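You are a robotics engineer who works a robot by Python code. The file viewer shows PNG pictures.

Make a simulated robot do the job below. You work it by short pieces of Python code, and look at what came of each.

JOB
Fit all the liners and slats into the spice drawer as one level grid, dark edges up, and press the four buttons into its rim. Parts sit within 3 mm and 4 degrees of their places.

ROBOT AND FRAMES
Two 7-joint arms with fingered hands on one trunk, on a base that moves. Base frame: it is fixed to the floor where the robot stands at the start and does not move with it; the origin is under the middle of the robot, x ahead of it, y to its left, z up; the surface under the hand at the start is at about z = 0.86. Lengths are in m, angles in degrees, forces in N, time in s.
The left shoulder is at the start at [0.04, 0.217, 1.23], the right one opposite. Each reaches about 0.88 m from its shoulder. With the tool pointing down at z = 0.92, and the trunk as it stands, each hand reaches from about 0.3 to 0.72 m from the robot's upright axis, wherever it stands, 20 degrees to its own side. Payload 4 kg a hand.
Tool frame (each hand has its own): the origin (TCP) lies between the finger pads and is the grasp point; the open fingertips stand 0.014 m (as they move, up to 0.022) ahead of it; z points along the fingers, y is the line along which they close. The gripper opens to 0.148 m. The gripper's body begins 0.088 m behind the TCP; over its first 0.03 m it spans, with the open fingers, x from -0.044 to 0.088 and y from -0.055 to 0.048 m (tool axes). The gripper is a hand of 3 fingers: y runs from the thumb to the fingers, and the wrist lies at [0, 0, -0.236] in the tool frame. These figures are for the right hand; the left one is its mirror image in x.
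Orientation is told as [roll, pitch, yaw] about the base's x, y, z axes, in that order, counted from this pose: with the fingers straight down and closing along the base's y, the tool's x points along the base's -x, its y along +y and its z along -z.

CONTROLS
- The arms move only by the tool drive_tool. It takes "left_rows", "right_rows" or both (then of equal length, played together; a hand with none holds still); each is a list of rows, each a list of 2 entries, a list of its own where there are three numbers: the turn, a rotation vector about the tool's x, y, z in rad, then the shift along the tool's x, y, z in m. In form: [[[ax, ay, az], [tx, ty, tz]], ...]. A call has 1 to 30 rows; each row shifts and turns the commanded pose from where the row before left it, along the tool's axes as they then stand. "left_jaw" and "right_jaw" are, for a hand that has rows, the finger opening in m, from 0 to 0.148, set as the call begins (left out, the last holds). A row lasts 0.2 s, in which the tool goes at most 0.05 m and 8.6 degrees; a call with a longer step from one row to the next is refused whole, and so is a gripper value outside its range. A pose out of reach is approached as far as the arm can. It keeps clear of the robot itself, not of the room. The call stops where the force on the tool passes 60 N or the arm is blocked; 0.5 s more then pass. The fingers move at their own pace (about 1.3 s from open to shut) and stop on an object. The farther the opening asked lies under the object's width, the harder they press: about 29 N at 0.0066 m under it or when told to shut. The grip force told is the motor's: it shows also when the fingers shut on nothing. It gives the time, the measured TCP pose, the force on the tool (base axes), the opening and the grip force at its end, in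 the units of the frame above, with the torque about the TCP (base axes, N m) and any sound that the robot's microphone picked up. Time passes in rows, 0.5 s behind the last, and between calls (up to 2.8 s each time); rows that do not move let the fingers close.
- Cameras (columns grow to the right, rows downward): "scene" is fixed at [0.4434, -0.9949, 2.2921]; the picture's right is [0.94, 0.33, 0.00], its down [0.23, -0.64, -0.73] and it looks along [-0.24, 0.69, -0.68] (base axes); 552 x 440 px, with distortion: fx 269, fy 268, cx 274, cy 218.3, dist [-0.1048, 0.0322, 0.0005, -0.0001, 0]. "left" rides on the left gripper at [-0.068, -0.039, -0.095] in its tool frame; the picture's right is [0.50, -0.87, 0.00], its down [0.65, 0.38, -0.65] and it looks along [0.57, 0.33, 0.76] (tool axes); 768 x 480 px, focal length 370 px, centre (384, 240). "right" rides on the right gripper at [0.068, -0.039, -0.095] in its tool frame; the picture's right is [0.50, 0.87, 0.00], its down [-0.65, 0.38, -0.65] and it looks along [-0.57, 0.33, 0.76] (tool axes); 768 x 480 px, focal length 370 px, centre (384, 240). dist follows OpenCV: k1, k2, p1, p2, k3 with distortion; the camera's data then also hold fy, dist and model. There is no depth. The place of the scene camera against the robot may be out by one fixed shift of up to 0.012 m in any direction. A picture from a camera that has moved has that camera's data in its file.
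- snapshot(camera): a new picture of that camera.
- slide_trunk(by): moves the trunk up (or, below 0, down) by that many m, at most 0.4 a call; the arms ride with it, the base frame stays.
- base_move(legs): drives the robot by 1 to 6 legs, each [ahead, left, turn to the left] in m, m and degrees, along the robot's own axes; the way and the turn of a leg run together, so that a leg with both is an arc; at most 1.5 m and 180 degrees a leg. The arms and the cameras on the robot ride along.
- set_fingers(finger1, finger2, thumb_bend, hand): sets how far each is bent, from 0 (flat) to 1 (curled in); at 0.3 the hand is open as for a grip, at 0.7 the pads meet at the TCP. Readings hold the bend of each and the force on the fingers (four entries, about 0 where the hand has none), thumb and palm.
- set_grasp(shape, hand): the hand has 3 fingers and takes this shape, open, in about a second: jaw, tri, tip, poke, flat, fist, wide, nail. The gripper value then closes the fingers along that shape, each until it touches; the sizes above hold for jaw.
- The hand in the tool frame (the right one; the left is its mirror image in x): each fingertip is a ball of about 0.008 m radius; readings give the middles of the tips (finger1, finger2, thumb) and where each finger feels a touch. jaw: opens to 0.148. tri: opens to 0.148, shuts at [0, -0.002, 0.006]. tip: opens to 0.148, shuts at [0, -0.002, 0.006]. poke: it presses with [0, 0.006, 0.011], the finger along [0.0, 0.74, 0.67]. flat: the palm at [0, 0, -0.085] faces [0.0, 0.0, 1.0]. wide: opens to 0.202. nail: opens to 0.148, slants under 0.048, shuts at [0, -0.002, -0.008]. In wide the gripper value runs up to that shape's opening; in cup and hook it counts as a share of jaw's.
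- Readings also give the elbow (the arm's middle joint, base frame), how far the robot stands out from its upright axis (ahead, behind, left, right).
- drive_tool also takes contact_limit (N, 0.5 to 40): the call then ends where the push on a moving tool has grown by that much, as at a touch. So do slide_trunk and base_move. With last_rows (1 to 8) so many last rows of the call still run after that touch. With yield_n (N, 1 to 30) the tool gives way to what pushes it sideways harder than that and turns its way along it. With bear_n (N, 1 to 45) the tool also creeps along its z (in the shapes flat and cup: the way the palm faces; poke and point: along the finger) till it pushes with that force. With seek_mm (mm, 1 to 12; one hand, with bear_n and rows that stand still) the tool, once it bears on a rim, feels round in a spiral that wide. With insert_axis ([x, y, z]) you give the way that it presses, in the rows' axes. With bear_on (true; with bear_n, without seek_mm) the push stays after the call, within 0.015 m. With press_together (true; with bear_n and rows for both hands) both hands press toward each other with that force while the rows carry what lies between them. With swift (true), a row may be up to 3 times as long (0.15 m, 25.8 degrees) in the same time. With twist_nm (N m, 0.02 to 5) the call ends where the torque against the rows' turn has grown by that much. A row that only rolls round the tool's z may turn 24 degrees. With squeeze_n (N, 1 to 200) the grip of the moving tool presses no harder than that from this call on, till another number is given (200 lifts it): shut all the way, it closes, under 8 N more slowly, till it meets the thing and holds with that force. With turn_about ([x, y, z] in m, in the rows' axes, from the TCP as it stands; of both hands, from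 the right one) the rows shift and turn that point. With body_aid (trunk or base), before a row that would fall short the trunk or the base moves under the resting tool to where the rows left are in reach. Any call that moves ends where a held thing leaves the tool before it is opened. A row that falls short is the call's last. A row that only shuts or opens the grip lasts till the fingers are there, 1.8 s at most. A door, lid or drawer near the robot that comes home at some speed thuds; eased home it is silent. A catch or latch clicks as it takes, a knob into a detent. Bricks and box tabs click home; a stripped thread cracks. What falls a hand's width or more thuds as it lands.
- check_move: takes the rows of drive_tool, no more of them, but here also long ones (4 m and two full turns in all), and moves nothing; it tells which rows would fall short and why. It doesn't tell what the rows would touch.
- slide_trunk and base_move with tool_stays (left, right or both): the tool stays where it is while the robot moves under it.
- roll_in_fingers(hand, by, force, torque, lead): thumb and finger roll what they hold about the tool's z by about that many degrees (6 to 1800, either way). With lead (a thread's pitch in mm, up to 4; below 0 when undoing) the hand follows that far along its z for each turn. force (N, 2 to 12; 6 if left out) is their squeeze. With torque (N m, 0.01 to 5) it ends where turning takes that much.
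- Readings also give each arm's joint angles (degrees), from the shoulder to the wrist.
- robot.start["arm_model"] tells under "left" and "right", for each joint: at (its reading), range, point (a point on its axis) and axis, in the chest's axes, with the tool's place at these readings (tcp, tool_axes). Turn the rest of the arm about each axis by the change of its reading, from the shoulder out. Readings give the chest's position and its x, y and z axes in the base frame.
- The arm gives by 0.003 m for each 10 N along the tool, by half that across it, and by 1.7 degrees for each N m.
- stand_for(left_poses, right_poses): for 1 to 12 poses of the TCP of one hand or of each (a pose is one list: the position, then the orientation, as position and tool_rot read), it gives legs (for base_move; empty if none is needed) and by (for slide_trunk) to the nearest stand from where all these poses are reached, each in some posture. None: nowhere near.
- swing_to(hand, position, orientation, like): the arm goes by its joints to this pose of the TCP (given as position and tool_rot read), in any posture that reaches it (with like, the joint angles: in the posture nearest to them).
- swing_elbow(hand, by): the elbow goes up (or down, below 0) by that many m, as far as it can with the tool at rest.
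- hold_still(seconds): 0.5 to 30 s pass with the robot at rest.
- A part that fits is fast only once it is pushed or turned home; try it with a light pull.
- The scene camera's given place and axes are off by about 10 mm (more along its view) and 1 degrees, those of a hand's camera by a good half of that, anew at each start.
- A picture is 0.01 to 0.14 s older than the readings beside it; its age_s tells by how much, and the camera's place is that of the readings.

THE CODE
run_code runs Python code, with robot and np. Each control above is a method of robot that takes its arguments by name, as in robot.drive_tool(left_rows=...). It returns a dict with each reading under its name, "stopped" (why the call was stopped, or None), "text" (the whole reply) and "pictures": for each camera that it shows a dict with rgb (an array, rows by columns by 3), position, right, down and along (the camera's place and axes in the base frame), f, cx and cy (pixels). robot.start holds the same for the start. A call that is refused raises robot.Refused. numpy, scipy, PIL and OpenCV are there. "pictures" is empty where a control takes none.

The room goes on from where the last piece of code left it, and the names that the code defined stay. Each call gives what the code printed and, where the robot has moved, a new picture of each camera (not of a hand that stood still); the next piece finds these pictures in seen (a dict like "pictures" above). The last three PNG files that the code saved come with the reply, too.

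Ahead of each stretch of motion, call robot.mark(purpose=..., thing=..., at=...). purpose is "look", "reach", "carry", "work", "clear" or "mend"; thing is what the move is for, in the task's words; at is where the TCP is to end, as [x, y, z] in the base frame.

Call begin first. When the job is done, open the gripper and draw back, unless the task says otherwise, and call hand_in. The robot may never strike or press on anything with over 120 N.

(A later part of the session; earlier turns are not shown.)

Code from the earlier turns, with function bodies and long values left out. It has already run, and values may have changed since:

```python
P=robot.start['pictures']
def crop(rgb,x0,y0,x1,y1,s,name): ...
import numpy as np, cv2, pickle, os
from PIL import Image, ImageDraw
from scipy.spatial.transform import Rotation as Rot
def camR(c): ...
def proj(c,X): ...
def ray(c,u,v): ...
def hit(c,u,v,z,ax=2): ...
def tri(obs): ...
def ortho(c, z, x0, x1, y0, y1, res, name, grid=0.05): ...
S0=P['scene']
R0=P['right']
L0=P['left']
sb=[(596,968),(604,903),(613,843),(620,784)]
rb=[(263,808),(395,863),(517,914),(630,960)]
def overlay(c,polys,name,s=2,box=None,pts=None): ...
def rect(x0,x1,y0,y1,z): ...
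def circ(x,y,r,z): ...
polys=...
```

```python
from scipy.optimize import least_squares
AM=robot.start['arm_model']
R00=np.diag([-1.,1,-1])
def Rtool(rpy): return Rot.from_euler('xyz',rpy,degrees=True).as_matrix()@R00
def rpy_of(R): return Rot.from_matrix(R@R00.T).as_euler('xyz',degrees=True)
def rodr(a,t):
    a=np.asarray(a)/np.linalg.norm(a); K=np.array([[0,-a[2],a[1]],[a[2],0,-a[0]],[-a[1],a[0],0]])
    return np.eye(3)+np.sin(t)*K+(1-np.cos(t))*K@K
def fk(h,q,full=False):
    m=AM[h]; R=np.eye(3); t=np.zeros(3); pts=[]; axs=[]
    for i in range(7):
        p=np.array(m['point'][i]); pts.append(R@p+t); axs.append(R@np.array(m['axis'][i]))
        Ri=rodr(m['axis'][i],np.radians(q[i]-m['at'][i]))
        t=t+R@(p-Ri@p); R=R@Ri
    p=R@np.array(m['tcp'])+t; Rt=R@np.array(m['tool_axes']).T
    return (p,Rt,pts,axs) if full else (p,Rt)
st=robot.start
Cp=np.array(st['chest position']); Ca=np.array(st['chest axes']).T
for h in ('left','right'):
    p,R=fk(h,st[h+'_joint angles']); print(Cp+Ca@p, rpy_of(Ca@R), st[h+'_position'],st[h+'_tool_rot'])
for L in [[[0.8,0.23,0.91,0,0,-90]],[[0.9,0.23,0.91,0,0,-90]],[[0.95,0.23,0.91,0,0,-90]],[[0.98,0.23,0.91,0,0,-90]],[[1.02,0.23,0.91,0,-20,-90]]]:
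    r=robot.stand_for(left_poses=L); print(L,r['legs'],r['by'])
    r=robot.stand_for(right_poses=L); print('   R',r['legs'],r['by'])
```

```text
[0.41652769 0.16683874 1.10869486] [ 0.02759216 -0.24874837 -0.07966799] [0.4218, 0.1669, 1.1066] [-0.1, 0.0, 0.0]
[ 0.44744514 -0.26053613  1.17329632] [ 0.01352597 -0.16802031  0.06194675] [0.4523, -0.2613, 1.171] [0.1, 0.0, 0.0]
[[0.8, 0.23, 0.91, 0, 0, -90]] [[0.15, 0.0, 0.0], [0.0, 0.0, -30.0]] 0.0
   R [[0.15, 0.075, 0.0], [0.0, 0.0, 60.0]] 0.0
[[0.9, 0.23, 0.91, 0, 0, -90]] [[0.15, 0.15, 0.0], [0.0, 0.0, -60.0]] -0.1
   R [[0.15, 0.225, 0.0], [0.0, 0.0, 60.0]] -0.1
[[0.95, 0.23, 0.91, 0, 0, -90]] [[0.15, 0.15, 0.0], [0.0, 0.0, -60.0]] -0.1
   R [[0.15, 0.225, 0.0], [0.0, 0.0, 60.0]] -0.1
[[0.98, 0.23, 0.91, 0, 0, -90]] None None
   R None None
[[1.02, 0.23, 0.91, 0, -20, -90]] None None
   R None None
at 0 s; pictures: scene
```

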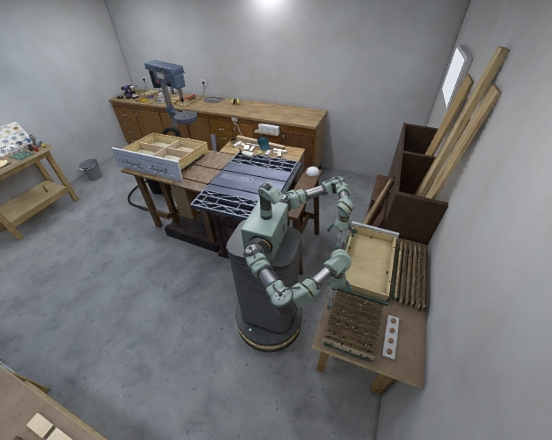

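```python
def sp(x,y): return (200+x/4.5-.5,110+y/4.5-.5)
# correct the scene camera roughly with the robot's own points
print('sawhorse feet (left cam)',hit(L0,312,134,0),hit(L0,186,201,0),hit(L0,347,183,0))
print('sawhorse feet (scene)',hit(S0,*sp(455,738),0),hit(S0,*sp(525,558),0))
print('sawhorse top corner',tri([(L0,303,333),(S0,*sp(440,485))]))
print('table leg feet',hit(S0,*sp(541,1172),0),hit(S0,*sp(790,1270),0))
print('table corners',[hit(S0,*sp(*p),0.85) for p in [(505,1057),(1003,1240),(1020,605)]])
print('table edge left cam',[hit(L0,*p,0.85) for p in [(362,0),(96,164)]])
print('table edge right cam',[hit(R0,*p,0.85) for p in [(395,0),(606,165),(768,300)]])
print('right cam leg',hit(R0,682,25,0),hit(R0,520,92,0),hit(R0,582,134,0))
print('bin top',[hit(S0,*sp(*p),1.2) for p in [(882,375),(1112,420)]])
ortho(S0,0.0,-0.6,1.2,-0.8,1.4,0.002,'o1.png',grid=0.2);
ortho(L0,0.0,-0.6,1.2,-0.8,1.4,0.002,'o2.png',grid=0.2);
ortho(R0,0.0,-0.6,1.2,-0.8,1.4,0.002,'o3.png',grid=0.2);
```

```text
sawhorse feet (left cam) [0.12949802 0.6217458  0.        ] [0.15274436 1.22280052 0.        ] [-0.0947403   0.62680049  0.        ]
sawhorse feet (scene) [0.15865431 0.62738206 0.        ] [0.17950172 1.24072326 0.        ]
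sawhorse top corner (array([0.09680685, 0.52262208, 0.84127397]), [array([-6.1,  7.8]), array([-0.4,  1.9])])
table leg feet [ 0.55676187 -0.22690012  0.        ] [ 0.99592432 -0.25067866  0.        ]
table corners [array([ 0.44454563, -0.39836605,  0.85      ]), array([ 1.01311317, -0.42624546,  0.85      ]), array([1.07349794, 0.57633952, 0.85      ])]
table edge left cam [array([0.45439159, 0.16750553, 0.85      ]), array([0.47063049, 0.49216191, 0.85      ])]
table edge right cam [array([ 0.42909877, -0.26302361,  0.85      ]), array([0.44678694, 0.06100267, 0.85      ]), array([0.48236585, 0.52714468, 0.85      ])]
right cam leg [0.13924346 0.5980467  0.        ] [0.53203737 0.31503554 0.        ] [0.53091608 0.61649216 0.        ]
bin top [array([0.74518488, 0.62624897, 1.2       ]), array([1.08148756, 0.63573719, 1.2       ])]
at 0 s; pictures: o1.png, o2.png, o3.png
```

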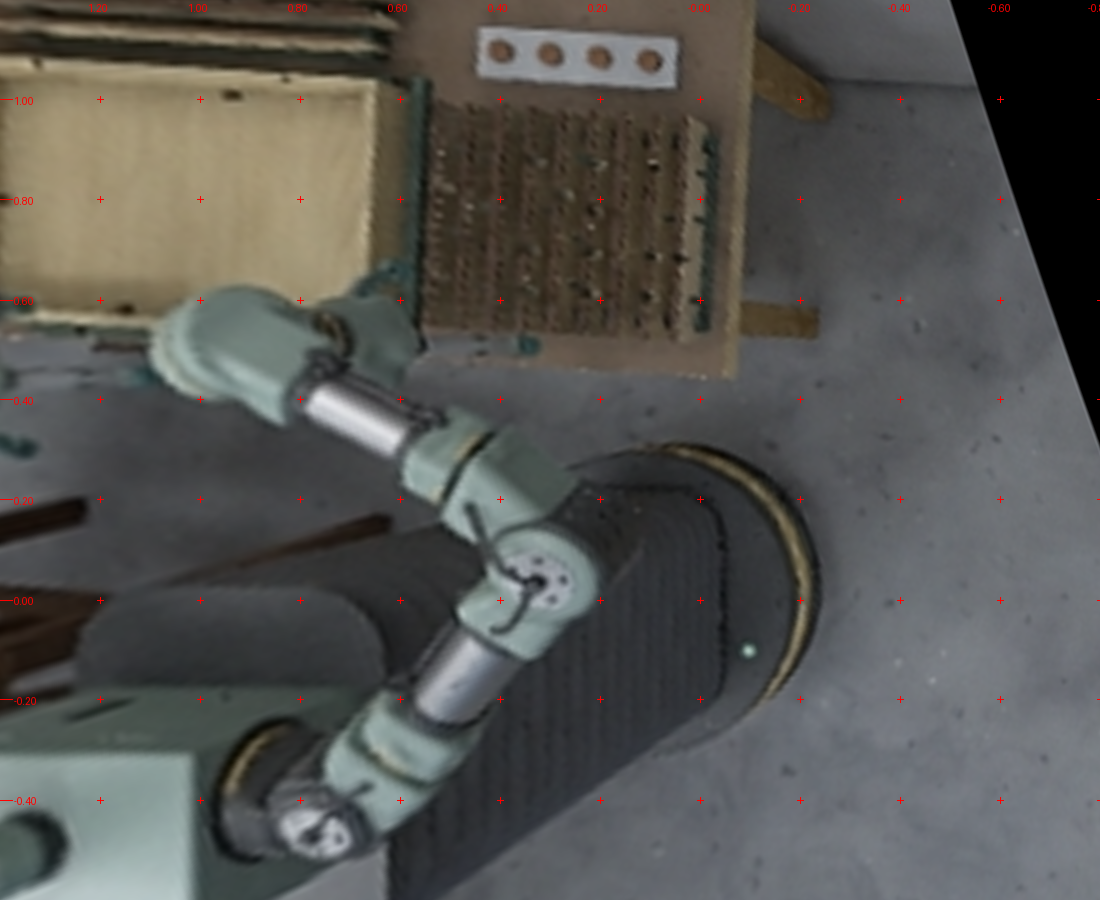

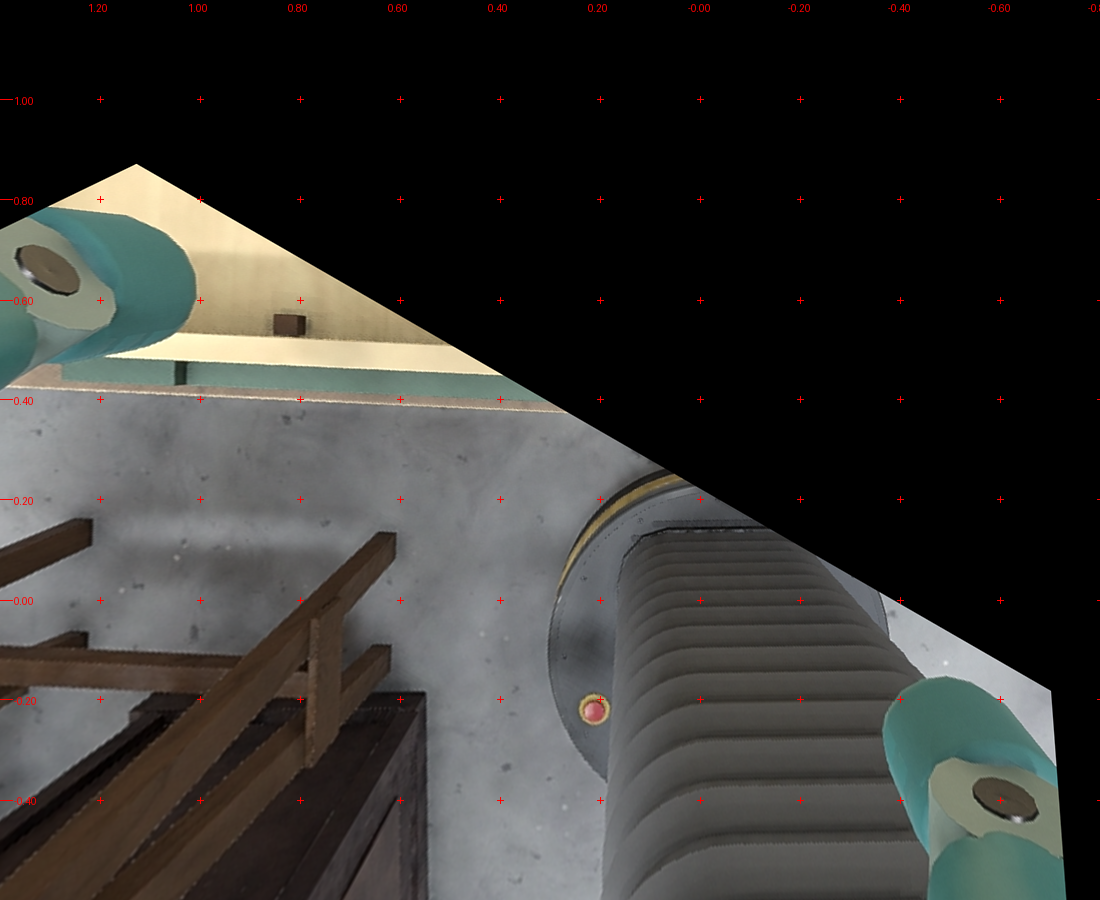

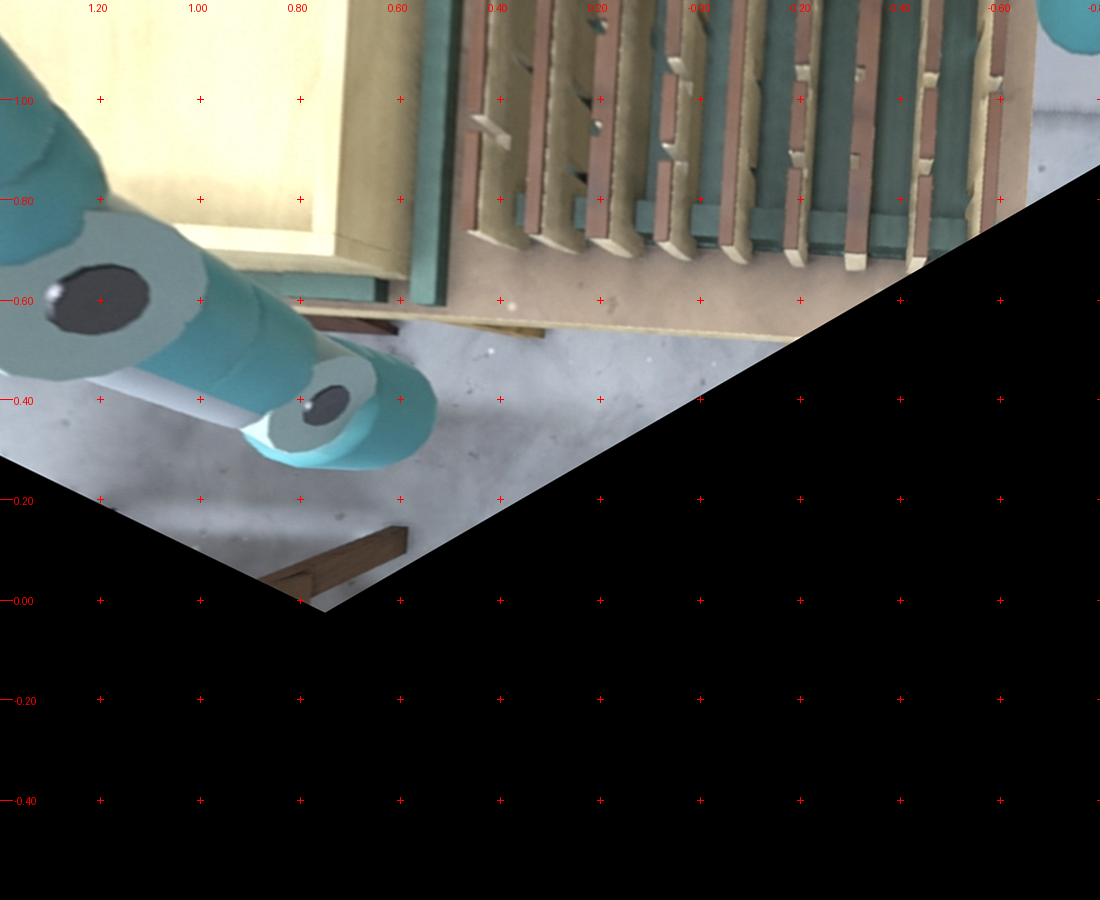

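```python
import time
LOG=[]; ST=dict(robot.start); STAND=[0]
def logp(r,tag=''):
    for k,c in r.get('pictures',{}).items():
        e=dict(c); e['cam']=k; e['tag']=tag; e['stand']=STAND[0]; e['id']=len(LOG)
        if k!='scene':
            e['tcp']=np.array(ST[k+'_position']); e['rpy']=np.array(ST[k+'_tool_rot']); e['tips']=ST[k+'_fingertips']; e['q']=ST[k+'_joint angles']
        e['base']=ST['robot x, y, heading']
        LOG.append(e)
def upd(r,tag=''):
    for k,v in r.items():
        if k not in('pictures',): ST[k]=v
    logp(r,tag); return r
logp(robot.start,'start')
def snap(cam,tag=''):
    r=robot.snapshot(camera=cam); logp(r,tag); return LOG[-1]
def last(cam):
    return [e for e in LOG if e['cam']==cam][-1]
robot.mark(purpose='reach',thing='liners and spice drawer',at=[0.65,0.39,1.107])
r=robot.base_move(legs=[[0.217,0.245,-3.2]]); STAND[0]+=1; upd(r,'home')
print(r['text']); print(r['pictures'].keys())
```

```text
time_s: 3.1
left_position: [0.6487, 0.3821, 1.1063]
left_tool_rot: [0.1, 0.1, -2.8]
left_force: [-0.4, -1.3, 0.4]
left_torque: [0.02, 0.01, -0.02]
left_grip_width: 0.1478
left_gripper_force: 0.2
left_shape: jaw
left_bend: [0.3, 0.3, 0.3]
left_finger forces: [0.0, 0.0, 0.0, 0.0, 0.0, 0.0]
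left_fingertips: [[-0.0714, 0.0418, 0.0062], [0.0713, 0.0413, 0.0055], [-0.0003, -0.0821, 0.0066]]
left_joint angles: [101.0, 40.1, -81.8, 116.8, -118.8, 123.8, -54.6]
left_elbow: [0.572, 0.6489, 1.2908]
right_position: [0.6601, -0.0451, 1.171]
right_tool_rot: [0.2, 0.0, -2.7]
right_force: [1.0, 0.0, -0.4]
right_torque: [0.01, 0.04, -0.01]
right_grip_width: 0.1479
right_gripper_force: 0.0
right_shape: jaw
right_bend: [0.3, 0.3, 0.3]
right_finger forces: [0.1, 0.0, 0.0, 0.0, 0.0, 0.1]
right_fingertips: [[0.0713, 0.0405, 0.0054], [-0.0706, 0.0409, 0.0056], [0.0003, -0.0822, 0.0065]]
right_joint angles: [114.4, 49.0, -90.8, 104.6, -116.0, 128.7, 101.5]
right_elbow: [0.4767, -0.2486, 1.3378]
trunk travel left (down, up): [-0.4, 0.106]
robot x, y, heading: [0.2231, 0.2346, -2.6]
stands out: [0.534, 0.276, 0.495, 0.541]
chest position: [0.2261, 0.2345, 1.2291]
chest axes: [[0.9989, -0.0471, -0.0038], [0.0471, 0.9989, 0.0007], [0.0038, -0.0009, 1.0]]
dict_keys([])
at 3 s; pictures: scene, right, left
```

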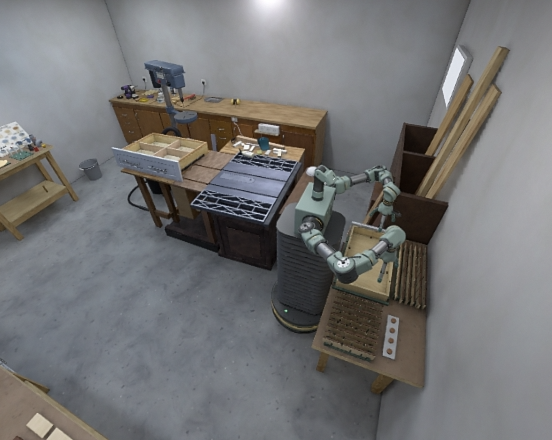

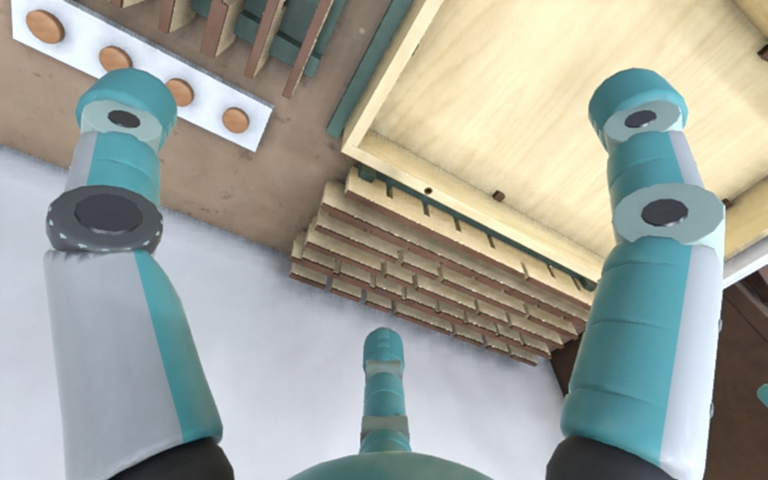

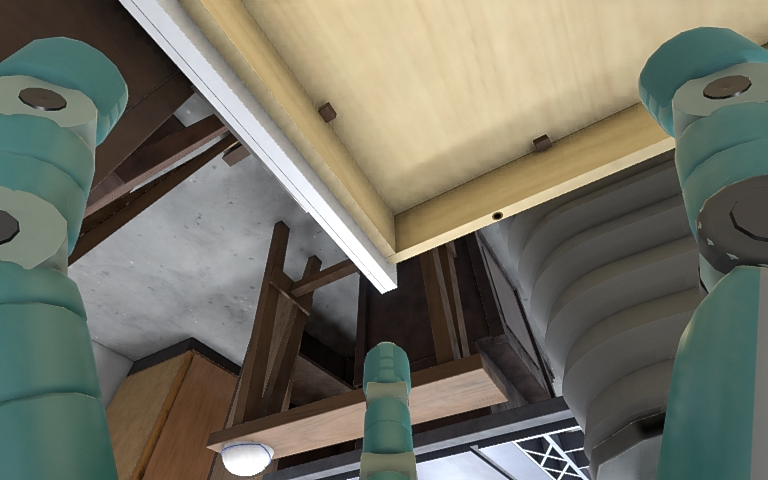

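```python
logp({'pictures':seen},'home')
R1=last('right'); L1=last('left')
print(R1['position'],L1['position'])
crop(R1['rgb'],280,140,610,380,4.4,'a.png')
ortho(R1,0.91,0.7,1.1,-0.1,0.6,0.0005,'b.png');
# stereo with start picture
for a,b in [((222/3.3+340-.5,677/3.3+120-.5),(342,152)),((340+398/3.3-.5,120+740/3.3-.5),(428.5,190.5)),((340+545/3.3-.5,120+702/3.3-.5),(498,196)),((340+610/3.3-.5,120+1040/3.3-.5),(536,365)),((340+42/3.3-.5,120+865/3.3-.5),(290,276)),((140+630/3.3-.5,960/3.3-.5),(236,120)),((140+263/3.3-.5,808/3.3-.5),(44,25))]:
    print(tri([(R0,*a),(R1,*b)]))
```

```text
[ 0.5903 -0.0819  1.2657] [0.7139 0.3396 1.2005]
(array([ 0.76570877, -0.03932035,  0.92837438]), [array([ 0.9, -0.4]), array([-1.4,  0.6])])
(array([0.76458724, 0.06102169, 0.92931689]), [array([ 1.1, -0.3]), array([-1.7,  0.6])])
(array([0.75947623, 0.16807318, 0.87336901]), [array([ 0.9, -0. ]), array([-1.3,  0.3])])
(array([0.99029701, 0.42151864, 0.920363  ]), [array([1.1, 0.1]), array([-1.5,  0. ])])
(array([ 0.97095314, -0.02835237,  0.92055577]), [array([ 0.6, -0.5]), array([-1. ,  0.7])])
(array([ 0.8122048 , -0.15063342,  0.87321428]), [array([ 0.9, -0.5]), array([-1.4,  0.7])])
(array([ 0.80031307, -0.32874951,  0.87522127]), [array([ 0.5, -0.4]), array([-1. ,  0.4])])
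at 3 s; pictures: a.png, b.png
```

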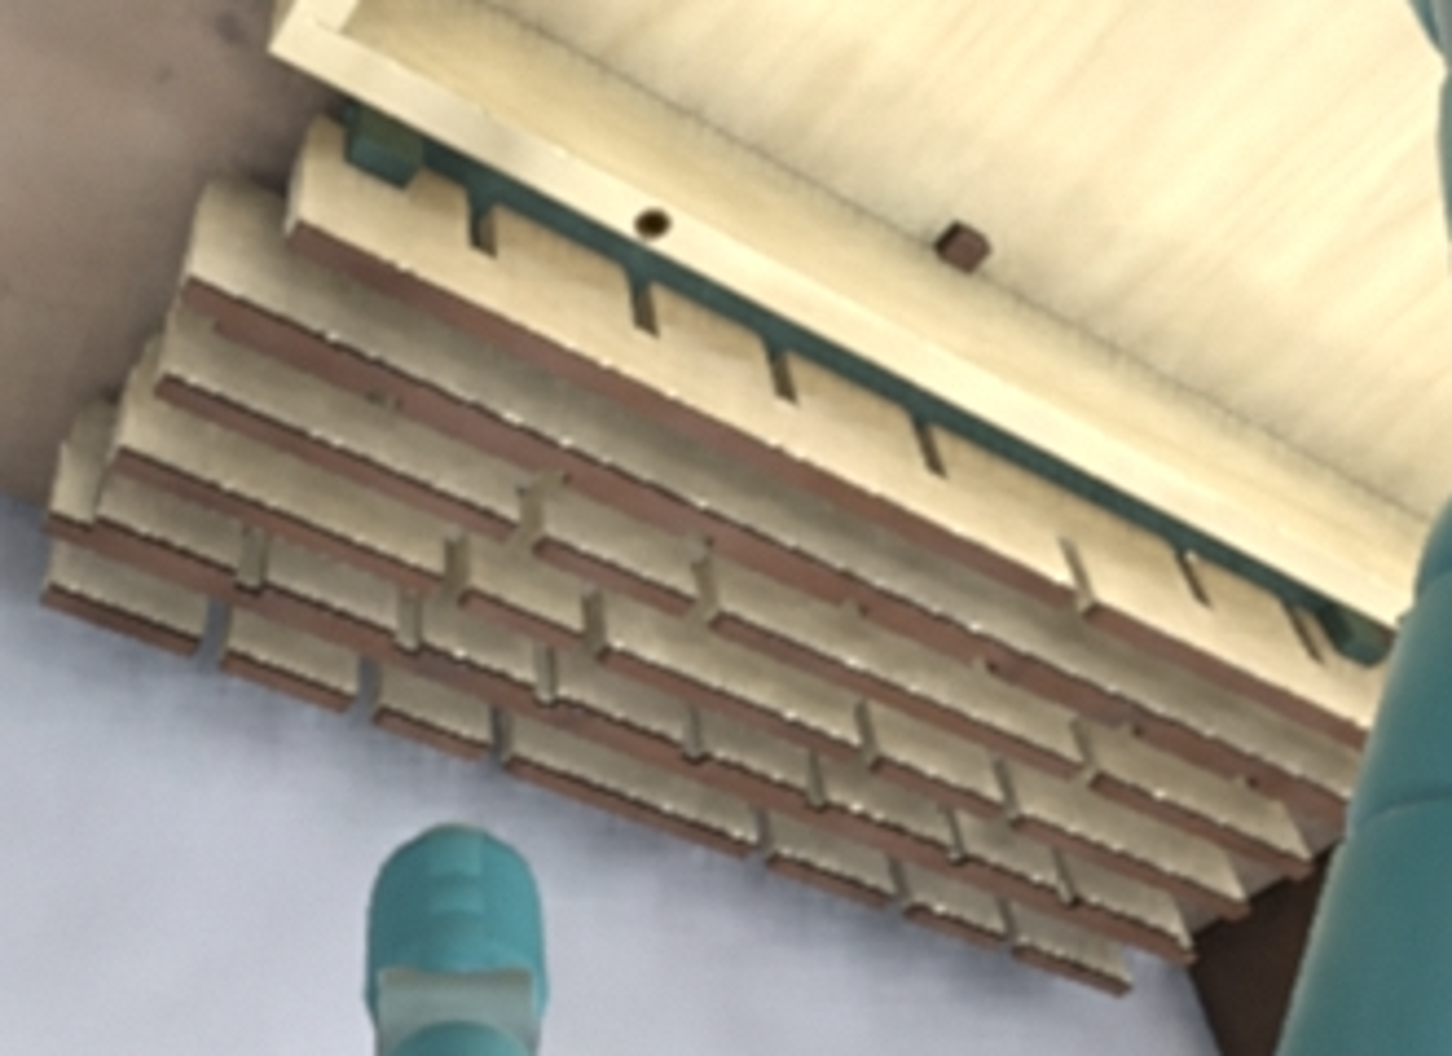

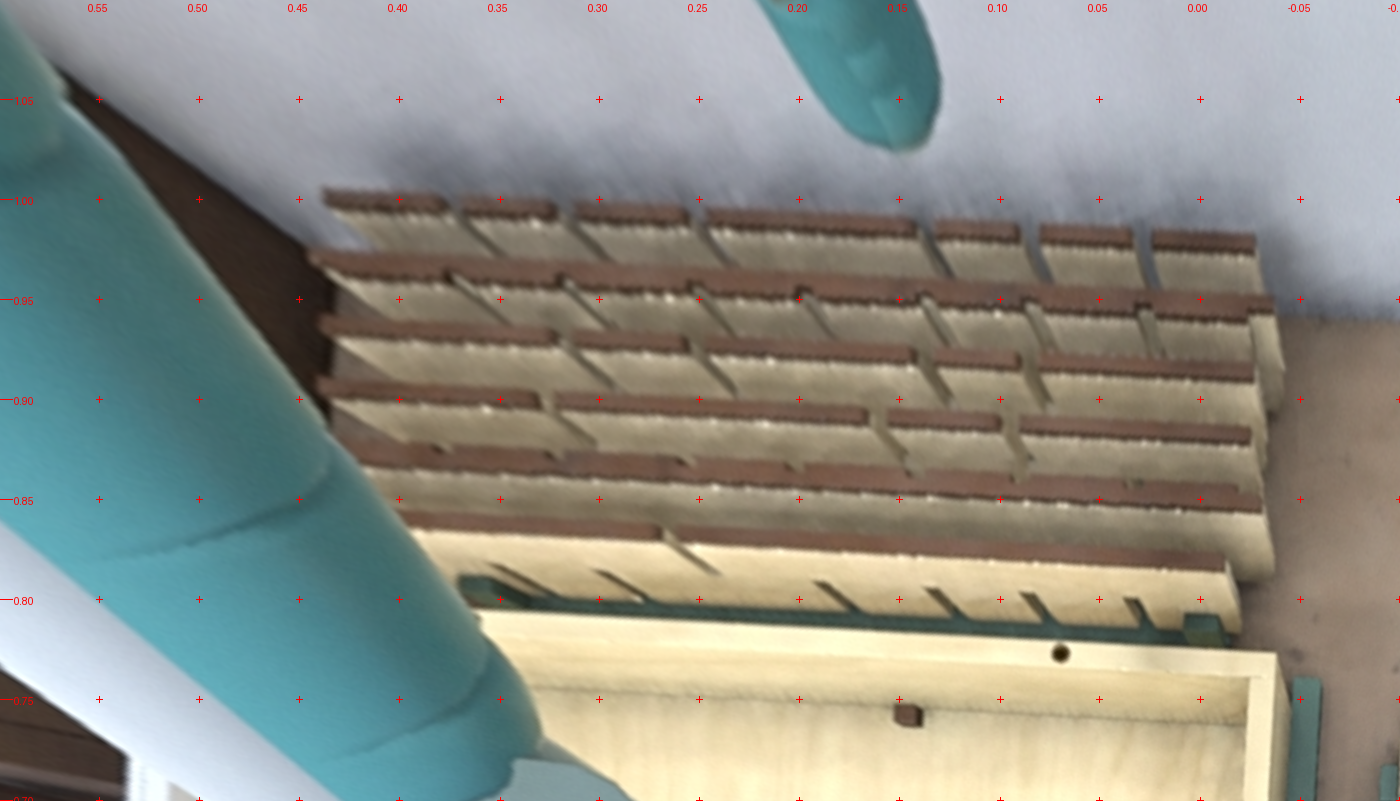

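```python
CMD={}
def meas(h): return np.array(ST[h+'_position'],float),Rtool(ST[h+'_tool_rot'])
def mkrows(p0,R0_,wps,step=0.04,astep=7.5):
    rows=[]; p=p0.copy(); R=R0_.copy()
    for w in wps:
        p1=np.array(w[0],float); R1_=w[1] if np.shape(w[1])==(3,3) else Rtool(w[1])
        s=w[2] if len(w)>2 else step
        rv=Rot.from_matrix(R.T@R1_).as_rotvec()
        n=int(max(1,np.ceil(np.linalg.norm(p1-p)/s-1e-6),np.ceil(np.degrees(np.linalg.norm(rv))/astep-1e-6)))
        dp=(p1-p)/n; dR=Rot.from_rotvec(rv/n).as_matrix()
        for i in range(n):
            rows.append([[float(a) for a in rv/n],[float(a) for a in R.T@dp]]); R=R@dR; p=p+dp
    return rows,p,R
ZR=[[0.,0.,0.],[0.,0.,0.]]
def brief(r,h):
    print('t %.1f'%r['time_s'],h,r[h+'_position'],r[h+'_tool_rot'],'F',r[h+'_force'],'T',r[h+'_torque'],'w',r[h+'_grip_width'],'gf',r[h+'_gripper_force'],'q',r[h+'_joint angles'],'chest z',r['chest position'][2],'stopped:',r['stopped'])
    for l in r['text'].split('\n'):
        if not any(l.startswith(k) for k in ('time_s','left_','right_','trunk travel','robot x','stands out','chest ')): print('   ',l)
def go(h,wps,jaw=None,step=0.04,astep=7.5,tag='',start=None,pad=0,check=False,**kw):
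    p0,R0_=start if start is not None else meas(h)
    rows,p,R=mkrows(p0,R0_,wps,step,astep); rows+= [ZR]*pad
    if check:
        r=robot.check_move(**{h+'_rows':rows}); print(len(rows),r['text']); return r
    a={h+'_rows':rows}
    if jaw is not None: a[h+'_jaw']=jaw
    r=robot.drive_tool(**a,**kw); upd(r,tag); CMD[h]=(p,R); brief(r,h); return r
go('left',[([0.68,0.27,1.10],[0,0,-50]),([0.80,0.21,1.03],[0,0,-92.7])],check=True)
robot.mark(purpose='reach',thing='long liner',at=[0.80,0.21,1.03])
r=go('left',[([0.68,0.27,1.10],[0,0,-50])],jaw=0.03,tag='way1')
print(r['pictures'].keys(), r['left_fingertips'], r['left_bend'])
```

```text
13 every row is in reach
left fingertips at the last pose, as now bent (base frame): [[0.837, 0.139, 1.026], [0.844, 0.281, 1.025], [0.718, 0.216, 1.025]]
t 5.8 left [0.6775, 0.2702, 1.1025] [0.0, 0.0, -49.7] F [1.0, -0.6, 0.2] T [0.0, 0.02, 0.01] w 0.0303 gf 0.1 q [103.8, 22.1, -88.1, 102.9, -114.3, 115.1, -93.7] chest z 1.2287 stopped: None
    left joints allow a turn about the tool's z of: [80.0, -300.0]
dict_keys([]) [[-0.0189, 0.0097, 0.0049], [0.0187, 0.0103, 0.0053], [0.0, -0.0226, 0.0051]] [0.64, 0.64, 0.61]
at 6 s; pictures: scene, left
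```

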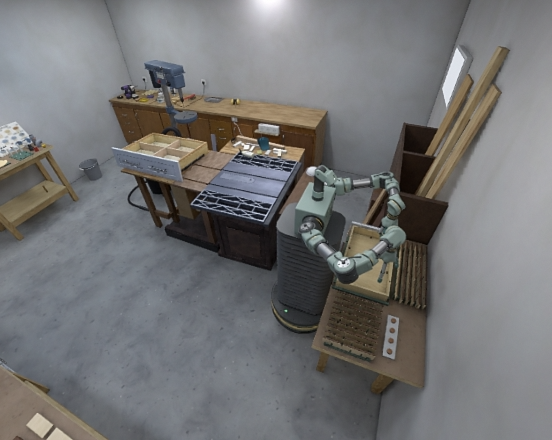

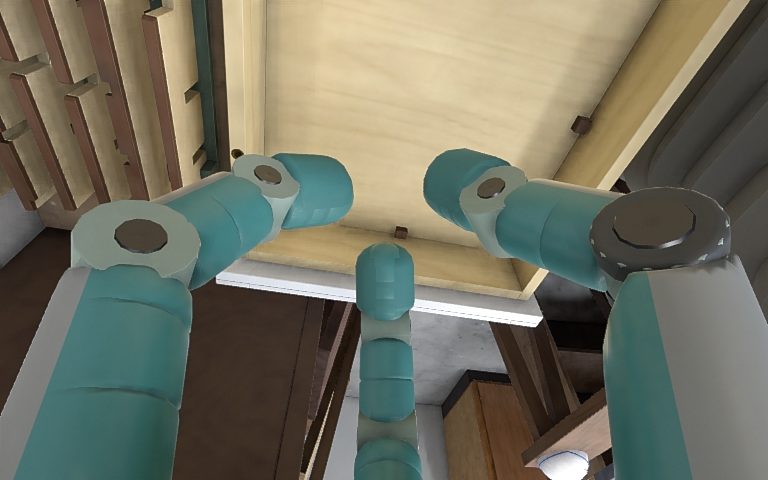

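```python
def take(tag=''):
    logp({'pictures':seen},tag)
take('way1')
L2=last('left'); print(L2['position'],L2['right'],L2['down'],L2['along'],L2['age_s'])
r=robot.snapshot(camera='left'); print(r['text']); c=r['pictures']['left']; print(c['position'],c['right'],c['down'],c['along'])
R1b=snap('right','way1')
crop(L2['rgb'],0,0,400,300,3.4,'a.png')
```

```text
[0.6916 0.1925 1.1968] [-0.9838 -0.1792  0.0011] [-0.1348  0.744   0.6544] [-0.1181  0.6437 -0.7562] 0.045
taken
[0.6916 0.1925 1.1968] [-0.9838 -0.1792  0.0011] [-0.1348  0.744   0.6544] [-0.1181  0.6437 -0.7562]
at 6 s; pictures: a.png
```

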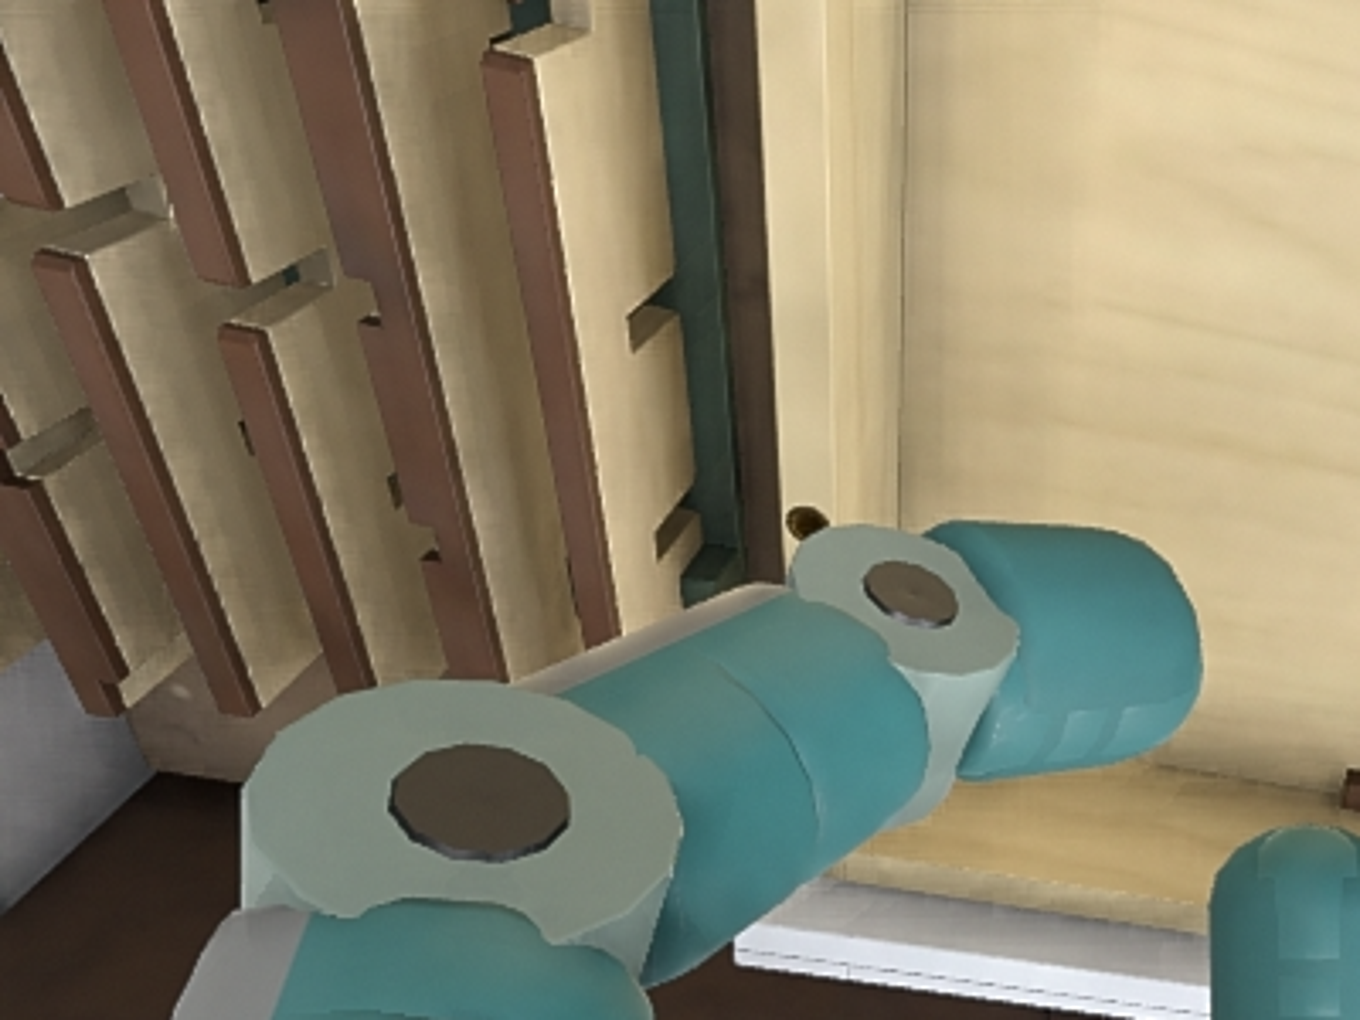

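```python
crop(R1b['rgb'],384,100,768,480,3,'a.png')
# joints in tool frame: rays cut with each finger's plane
def toolcam(e):
    R=Rtool(e['rpy']); p=e['tcp']
    c=dict(e); c['position']=R.T@(e['position']-p)
    for k in('right','down','along'): c[k]=R.T@e[k]
    return c
tc=toolcam(L2); print(tc['position'],tc['right'],tc['down'],tc['along'])
for name,uv in [('thumb j2',(654,225)),('thumb j3',(491,188))]:
    for off in (-0.008,-0.010): print(name,off,hit(tc,*uv,off,ax=0))
tc0=toolcam(L0)
for name,uv in [('thumb j3 open',(727,87))]:
    for off in (-0.008,-0.010): print(name,off,hit(tc0,*uv,off,ax=0))
overlay(L2,[],'b.png',1.7,pts=[L2['tcp']+Rtool(L2['rpy'])@np.array(t) for t in L2['tips']])
```

```text
[-0.06837907 -0.03950194 -0.0943    ] [ 0.49964162 -0.86621783 -0.0011    ] [ 0.6546125   0.37840391 -0.6544    ] [0.56731548 0.32626745 0.7562    ]
thumb j2 -0.008 [-0.008      -0.06096862 -0.04217796]
thumb j2 -0.01 [-0.01       -0.06025756 -0.04390445]
thumb j3 -0.008 [-0.008      -0.03734203 -0.01170312]
thumb j3 -0.01 [-0.01       -0.03741358 -0.01443907]
Traceback (most recent call last):
  File "code11", line 12, in <module>
    tc0=toolcam(L0)
  File "code11", line 5, in toolcam
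    R=Rtool(e['rpy']); p=e['tcp']
            ~^^^^^^^
KeyError: 'rpy'
at 6 s; pictures: a.png
```

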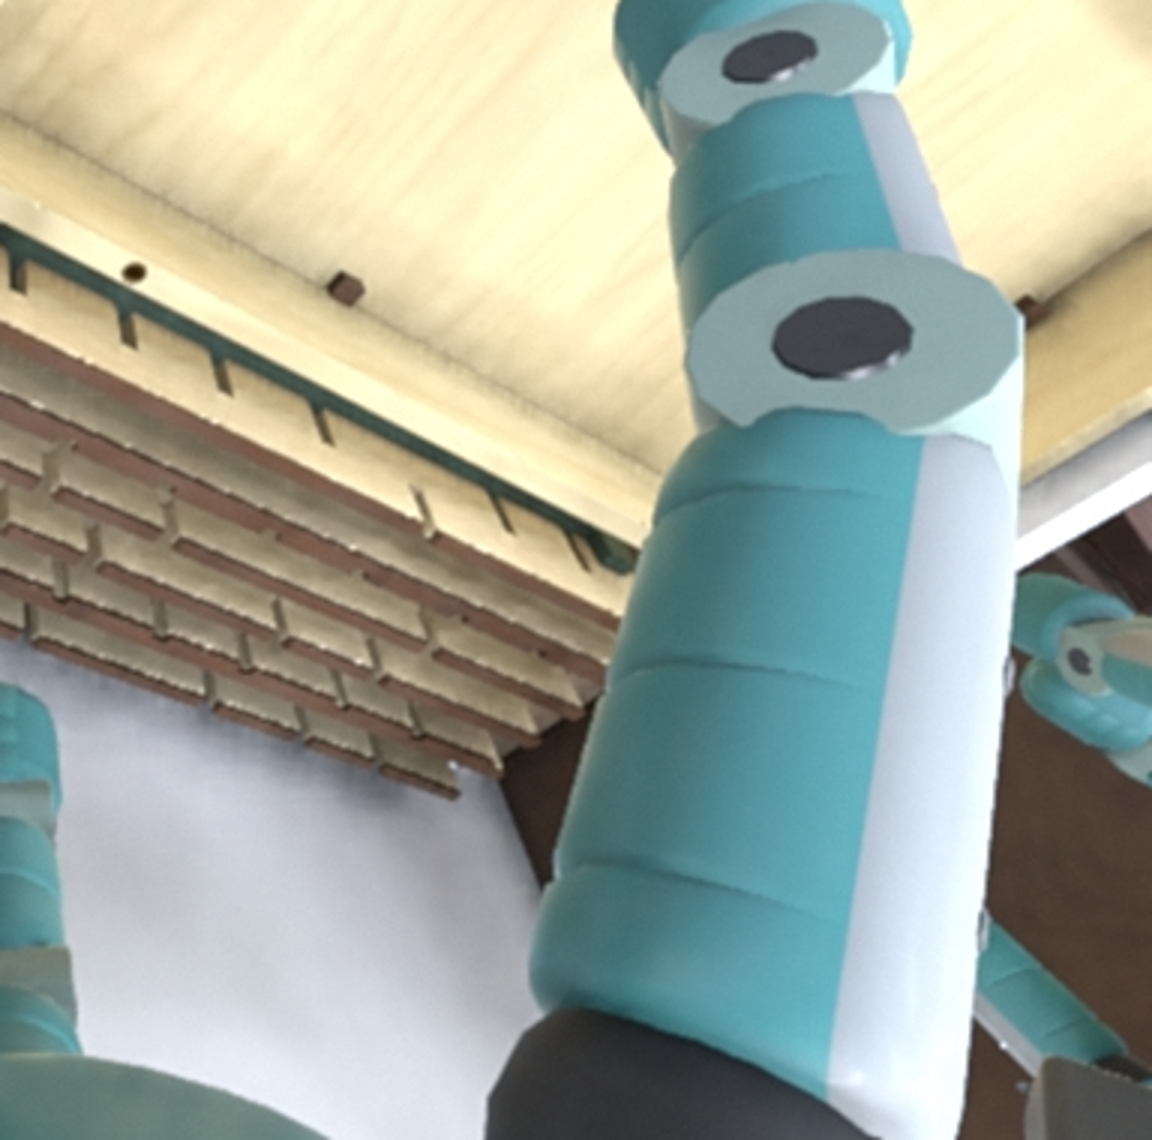

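```python
def base_to(x,y,hd,tag='',**kw):
    x0,y0,h0=ST['robot x, y, heading']; th=np.radians(hd-h0)
    d=np.array([x-x0,y-y0]); a=np.radians(h0)+th/2
    k=np.sinc(th/2/np.pi)
    leg=[float((np.cos(a)*d[0]+np.sin(a)*d[1])/k),float((-np.sin(a)*d[0]+np.cos(a)*d[1])/k),float(hd-h0)]
    r=robot.base_move(legs=[leg],**kw); STAND[0]+=1; upd(r,tag)
    print('leg',np.round(leg,3),'->',r['robot x, y, heading'],'stopped',r['stopped']); brief(r,'left'); brief(r,'right'); return r
robot.mark(purpose='reach',thing='long liner',at=[0.53,-0.10,1.10])
r=base_to(0.195,0.215,-50)
```

```text
leg [-1.70e-02 -3.10e-02 -4.74e+01] -> [0.2052, 0.2186, -28.9] stopped stopped in leg 1: the robot was blocked (trunk on something outside, ahead, 0.84 m up); the commanded pose is now the measured one
t 12.0 left [0.6316, 0.0515, 1.1013] [0.1, 0.0, -76.0] F [0.4, -0.3, 0.8] T [0.03, 0.03, 0.02] w 0.0299 gf 0.0 q [103.8, 22.3, -88.1, 103.0, -114.4, 115.0, -93.7] chest z 1.2284 stopped: stopped in leg 1: the robot was blocked (trunk on something outside, ahead, 0.84 m up); the commanded pose is now the measured one
    the trunk leant on something, up to 35 N
    stops so far: 1
    stopped in leg 1: the robot was blocked (trunk on something outside, ahead, 0.84 m up); the commanded pose is now the measured one
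t 12.0 right [0.4738, -0.2246, 1.1712] [0.0, 0.1, -29.1] F [-0.2, 1.1, 0.8] T [0.0, -0.02, -0.03] w 0.1479 gf 0.0 q [114.4, 49.0, -90.9, 104.5, -116.0, 128.7, 101.5] chest z 1.2284 stopped: stopped in leg 1: the robot was blocked (trunk on something outside, ahead, 0.84 m up); the commanded pose is now the measured one
    the trunk leant on something, up to 35 N
    stops so far: 1
    stopped in leg 1: the robot was blocked (trunk on something outside, ahead, 0.84 m up); the commanded pose is now the measured one
at 12 s; pictures: scene, right, left
```

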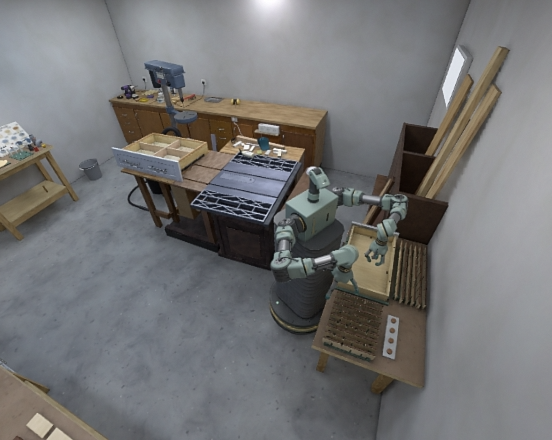

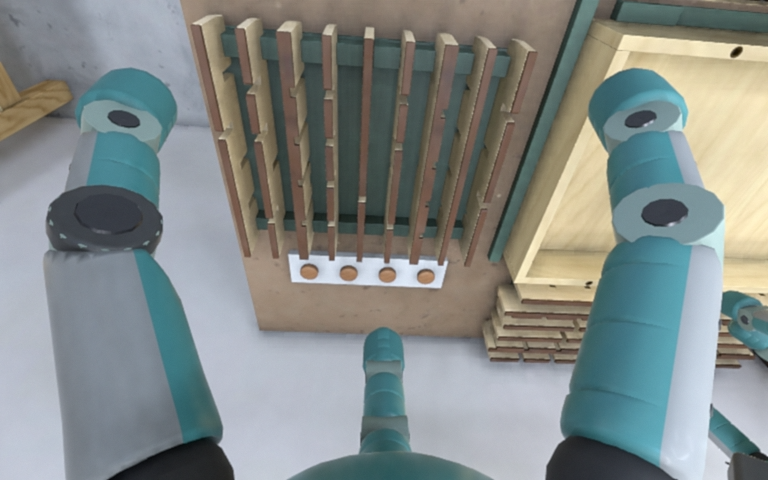

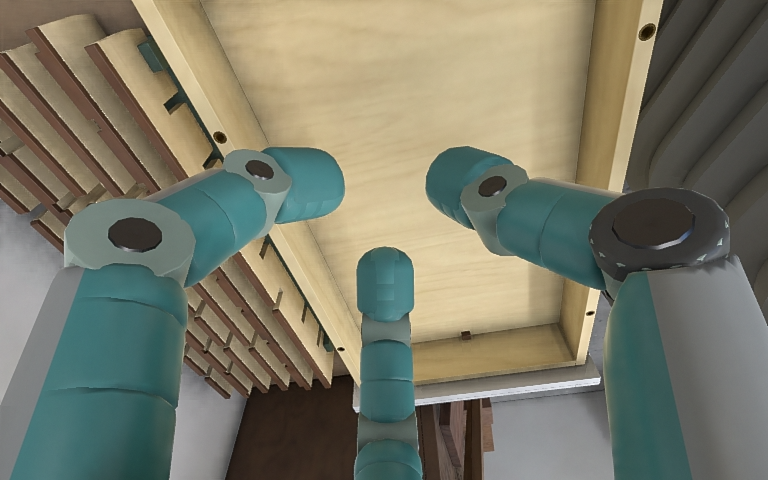

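```python
take('bump')
x0,y0,h0=ST['robot x, y, heading']; a=np.radians(h0)
d=np.array([0.175-x0,0.0])
leg1=[float(np.cos(a)*d[0]+np.sin(a)*d[1]),float(-np.sin(a)*d[0]+np.cos(a)*d[1]),0.0]
robot.mark(purpose='mend',thing='long liner',at=[0.49,-0.15,1.10])
r=robot.base_move(legs=[leg1,[0,0,-55-h0]]); STAND[0]+=1; upd(r)
print(r['robot x, y, heading'],r['stands out']); brief(r,'left'); brief(r,'right')
```

```text
[0.1771, 0.227, -55.4] [0.534, 0.276, 0.382, 0.542]
t 14.7 left [0.4788, -0.1187, 1.1018] [0.0, 0.0, -102.5] F [0.1, 0.9, -0.8] T [0.01, -0.01, 0.0] w 0.0299 gf 0.1 q [103.8, 22.3, -88.1, 103.2, -114.4, 115.1, -93.6] chest z 1.2292 stopped: None
    the trunk leant on something, up to 7 N
    stops so far: 1
t 14.7 right [0.2162, -0.297, 1.1698] [0.2, 0.2, -55.4] F [-0.7, -0.9, -0.3] T [0.0, 0.02, 0.02] w 0.1479 gf 0.1 q [114.4, 49.1, -90.8, 104.7, -116.0, 128.7, 101.5] chest z 1.2292 stopped: None
    the trunk leant on something, up to 7 N
    stops so far: 1
at 15 s; pictures: scene, right, left
```

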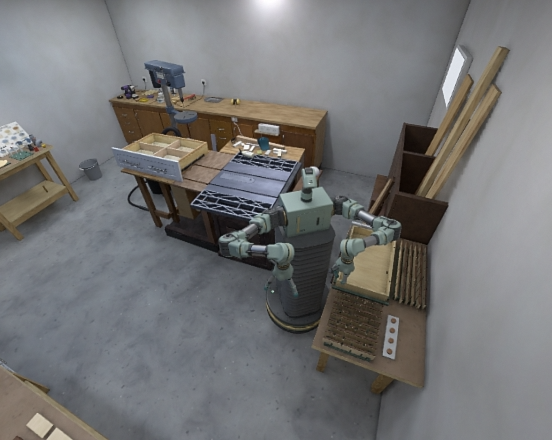

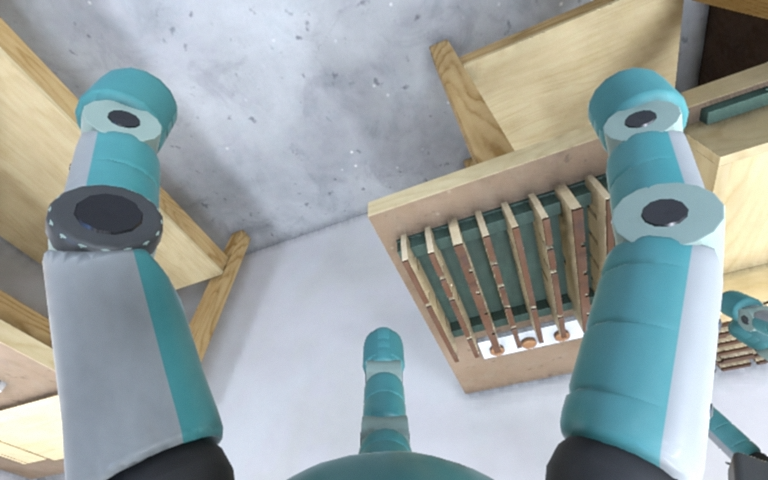

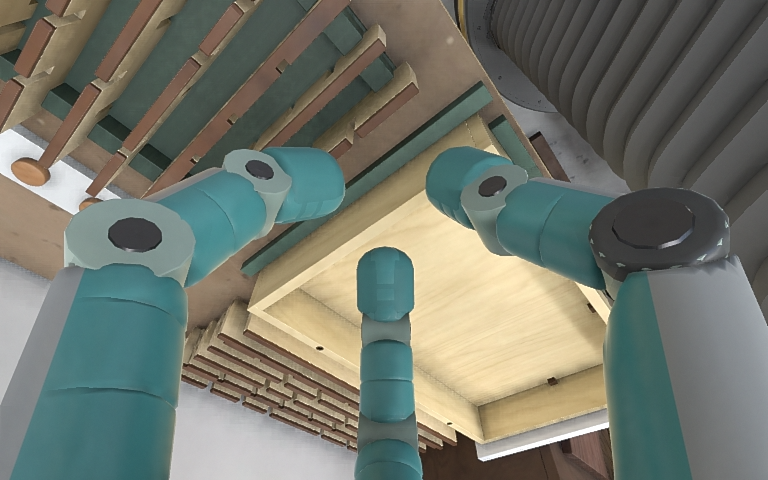

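```python
take('pivot')
print(ST['left_fingertips'],ST['left_bend'])
go('left',[([0.72,0.08,1.09],[0,0,-110]),([0.92,0.16,1.0],[0,0,-92.7]),([0.95,0.2,0.922],[0,0,-92.7])],check=True)
robot.mark(purpose='reach',thing='long liner',at=[0.95,0.2,0.93])
r=go('left',[([0.72,0.07,1.09],[0,0,-110])],tag='way2')
```

```text
[[-0.0201, 0.0115, 0.0058], [0.0203, 0.0114, 0.0058], [-0.0002, -0.0222, 0.0055]] [0.62, 0.62, 0.62]
17 every row is in reach
left fingertips at the last pose, as now bent (base frame): [[0.962, 0.178, 0.916], [0.964, 0.218, 0.916], [0.929, 0.2, 0.916]]
t 17.6 left [0.7221, 0.0688, 1.0902] [0.0, -0.3, -110.2] F [-0.1, 0.8, 0.5] T [0.01, -0.04, 0.03] w 0.0299 gf 0.0 q [113.5, 64.5, -102.3, 109.0, -116.6, 116.3, -139.5] chest z 1.228 stopped: None
    left joints allow a turn about the tool's z of: [30.0, -340.0]
    stops so far: 1
at 18 s; pictures: scene, left
```

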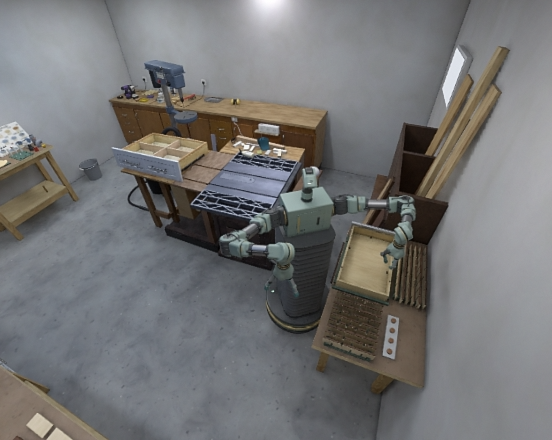

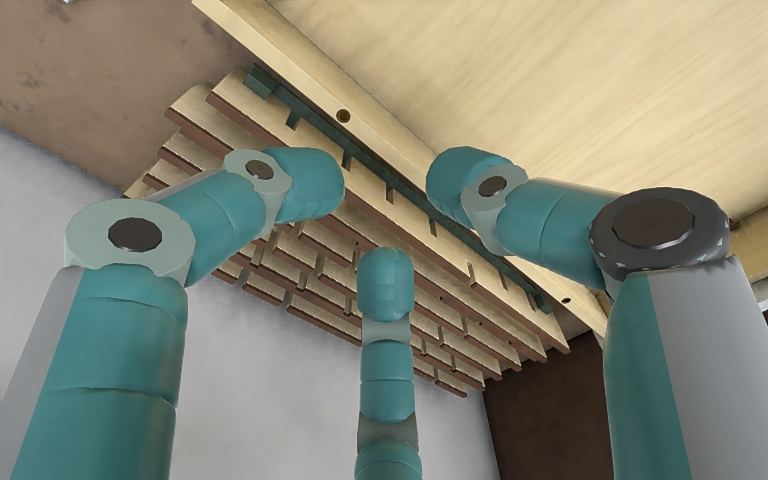

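```python
take('way2')
Lw=last('left')
TC={}
for h,e in (('left',LOG[2]),('right',LOG[1])):
    print(e['cam']); 
TCn={'left':dict(position=np.array([-0.068,-0.039,-0.095]),right=np.array([0.5,-0.866,0]),down=np.array([0.6545,0.378,-0.6547]),along=np.array([0.567,0.3273,0.756])),
     'right':dict(position=np.array([0.068,-0.039,-0.095]),right=np.array([0.5,0.866,0]),down=np.array([-0.6545,0.378,-0.6547]),along=np.array([-0.567,0.3273,0.756]))}
def virt(h,p,rpy,rgb=None):
    R=Rtool(rpy); t=TCn[h]
    return dict(position=np.array(p)+R@t['position'],right=R@t['right'],down=R@t['down'],along=R@t['along'],f=369.5,cx=384.,cy=240.,rgb=rgb)
for p in ([0.92,0.10,1.02],[0.91,0.16,1.03],[0.93,0.17,1.0],[0.92,0.18,1.0],[0.90,0.2,1.02]):
    v=virt('left',p,[0,0,-92.7])
    print(p,np.round(proj(v,[[0.944,0.168,0.868],[0.942,0.11,0.868],[0.853,0.32,0.868],[0.85,0.26,0.868]])).tolist())
```

```text
left
right
[0.92, 0.1, 1.02] [[406.0, 176.0], [365.0, 112.0], [577.0, 251.0], [562.0, 204.0]]
[0.91, 0.16, 1.03] [[350.0, 113.0], [297.0, 34.0], [543.0, 204.0], [522.0, 148.0]]
[0.93, 0.17, 1.0] [[363.0, 102.0], [304.0, 7.0], [578.0, 206.0], [560.0, 142.0]]
[0.92, 0.18, 1.0] [[341.0, 97.0], [276.0, -0.0], [561.0, 203.0], [540.0, 138.0]]
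[0.9, 0.2, 1.02] [[299.0, 76.0], [232.0, -19.0], [518.0, 182.0], [493.0, 116.0]]
at 18 s; pictures: none, as the robot has not moved
```

```python
r=go('left',[([0.912,0.16,1.02],[0,0,-92.7])],tag='hover')
```

```text
t 20.0 left [0.9108, 0.1626, 1.0183] [0.1, 0.4, -92.5] F [0.8, 0.3, -1.1] T [-0.02, -0.01, 0.02] w 0.0299 gf 0.0 q [105.6, 71.1, -107.5, 74.9, -119.2, 107.7, -158.5] chest z 1.2285 stopped: None
    left joints allow a turn about the tool's z of: [10.0, -340.0]
    stops so far: 1
at 20 s; pictures: scene, left
```

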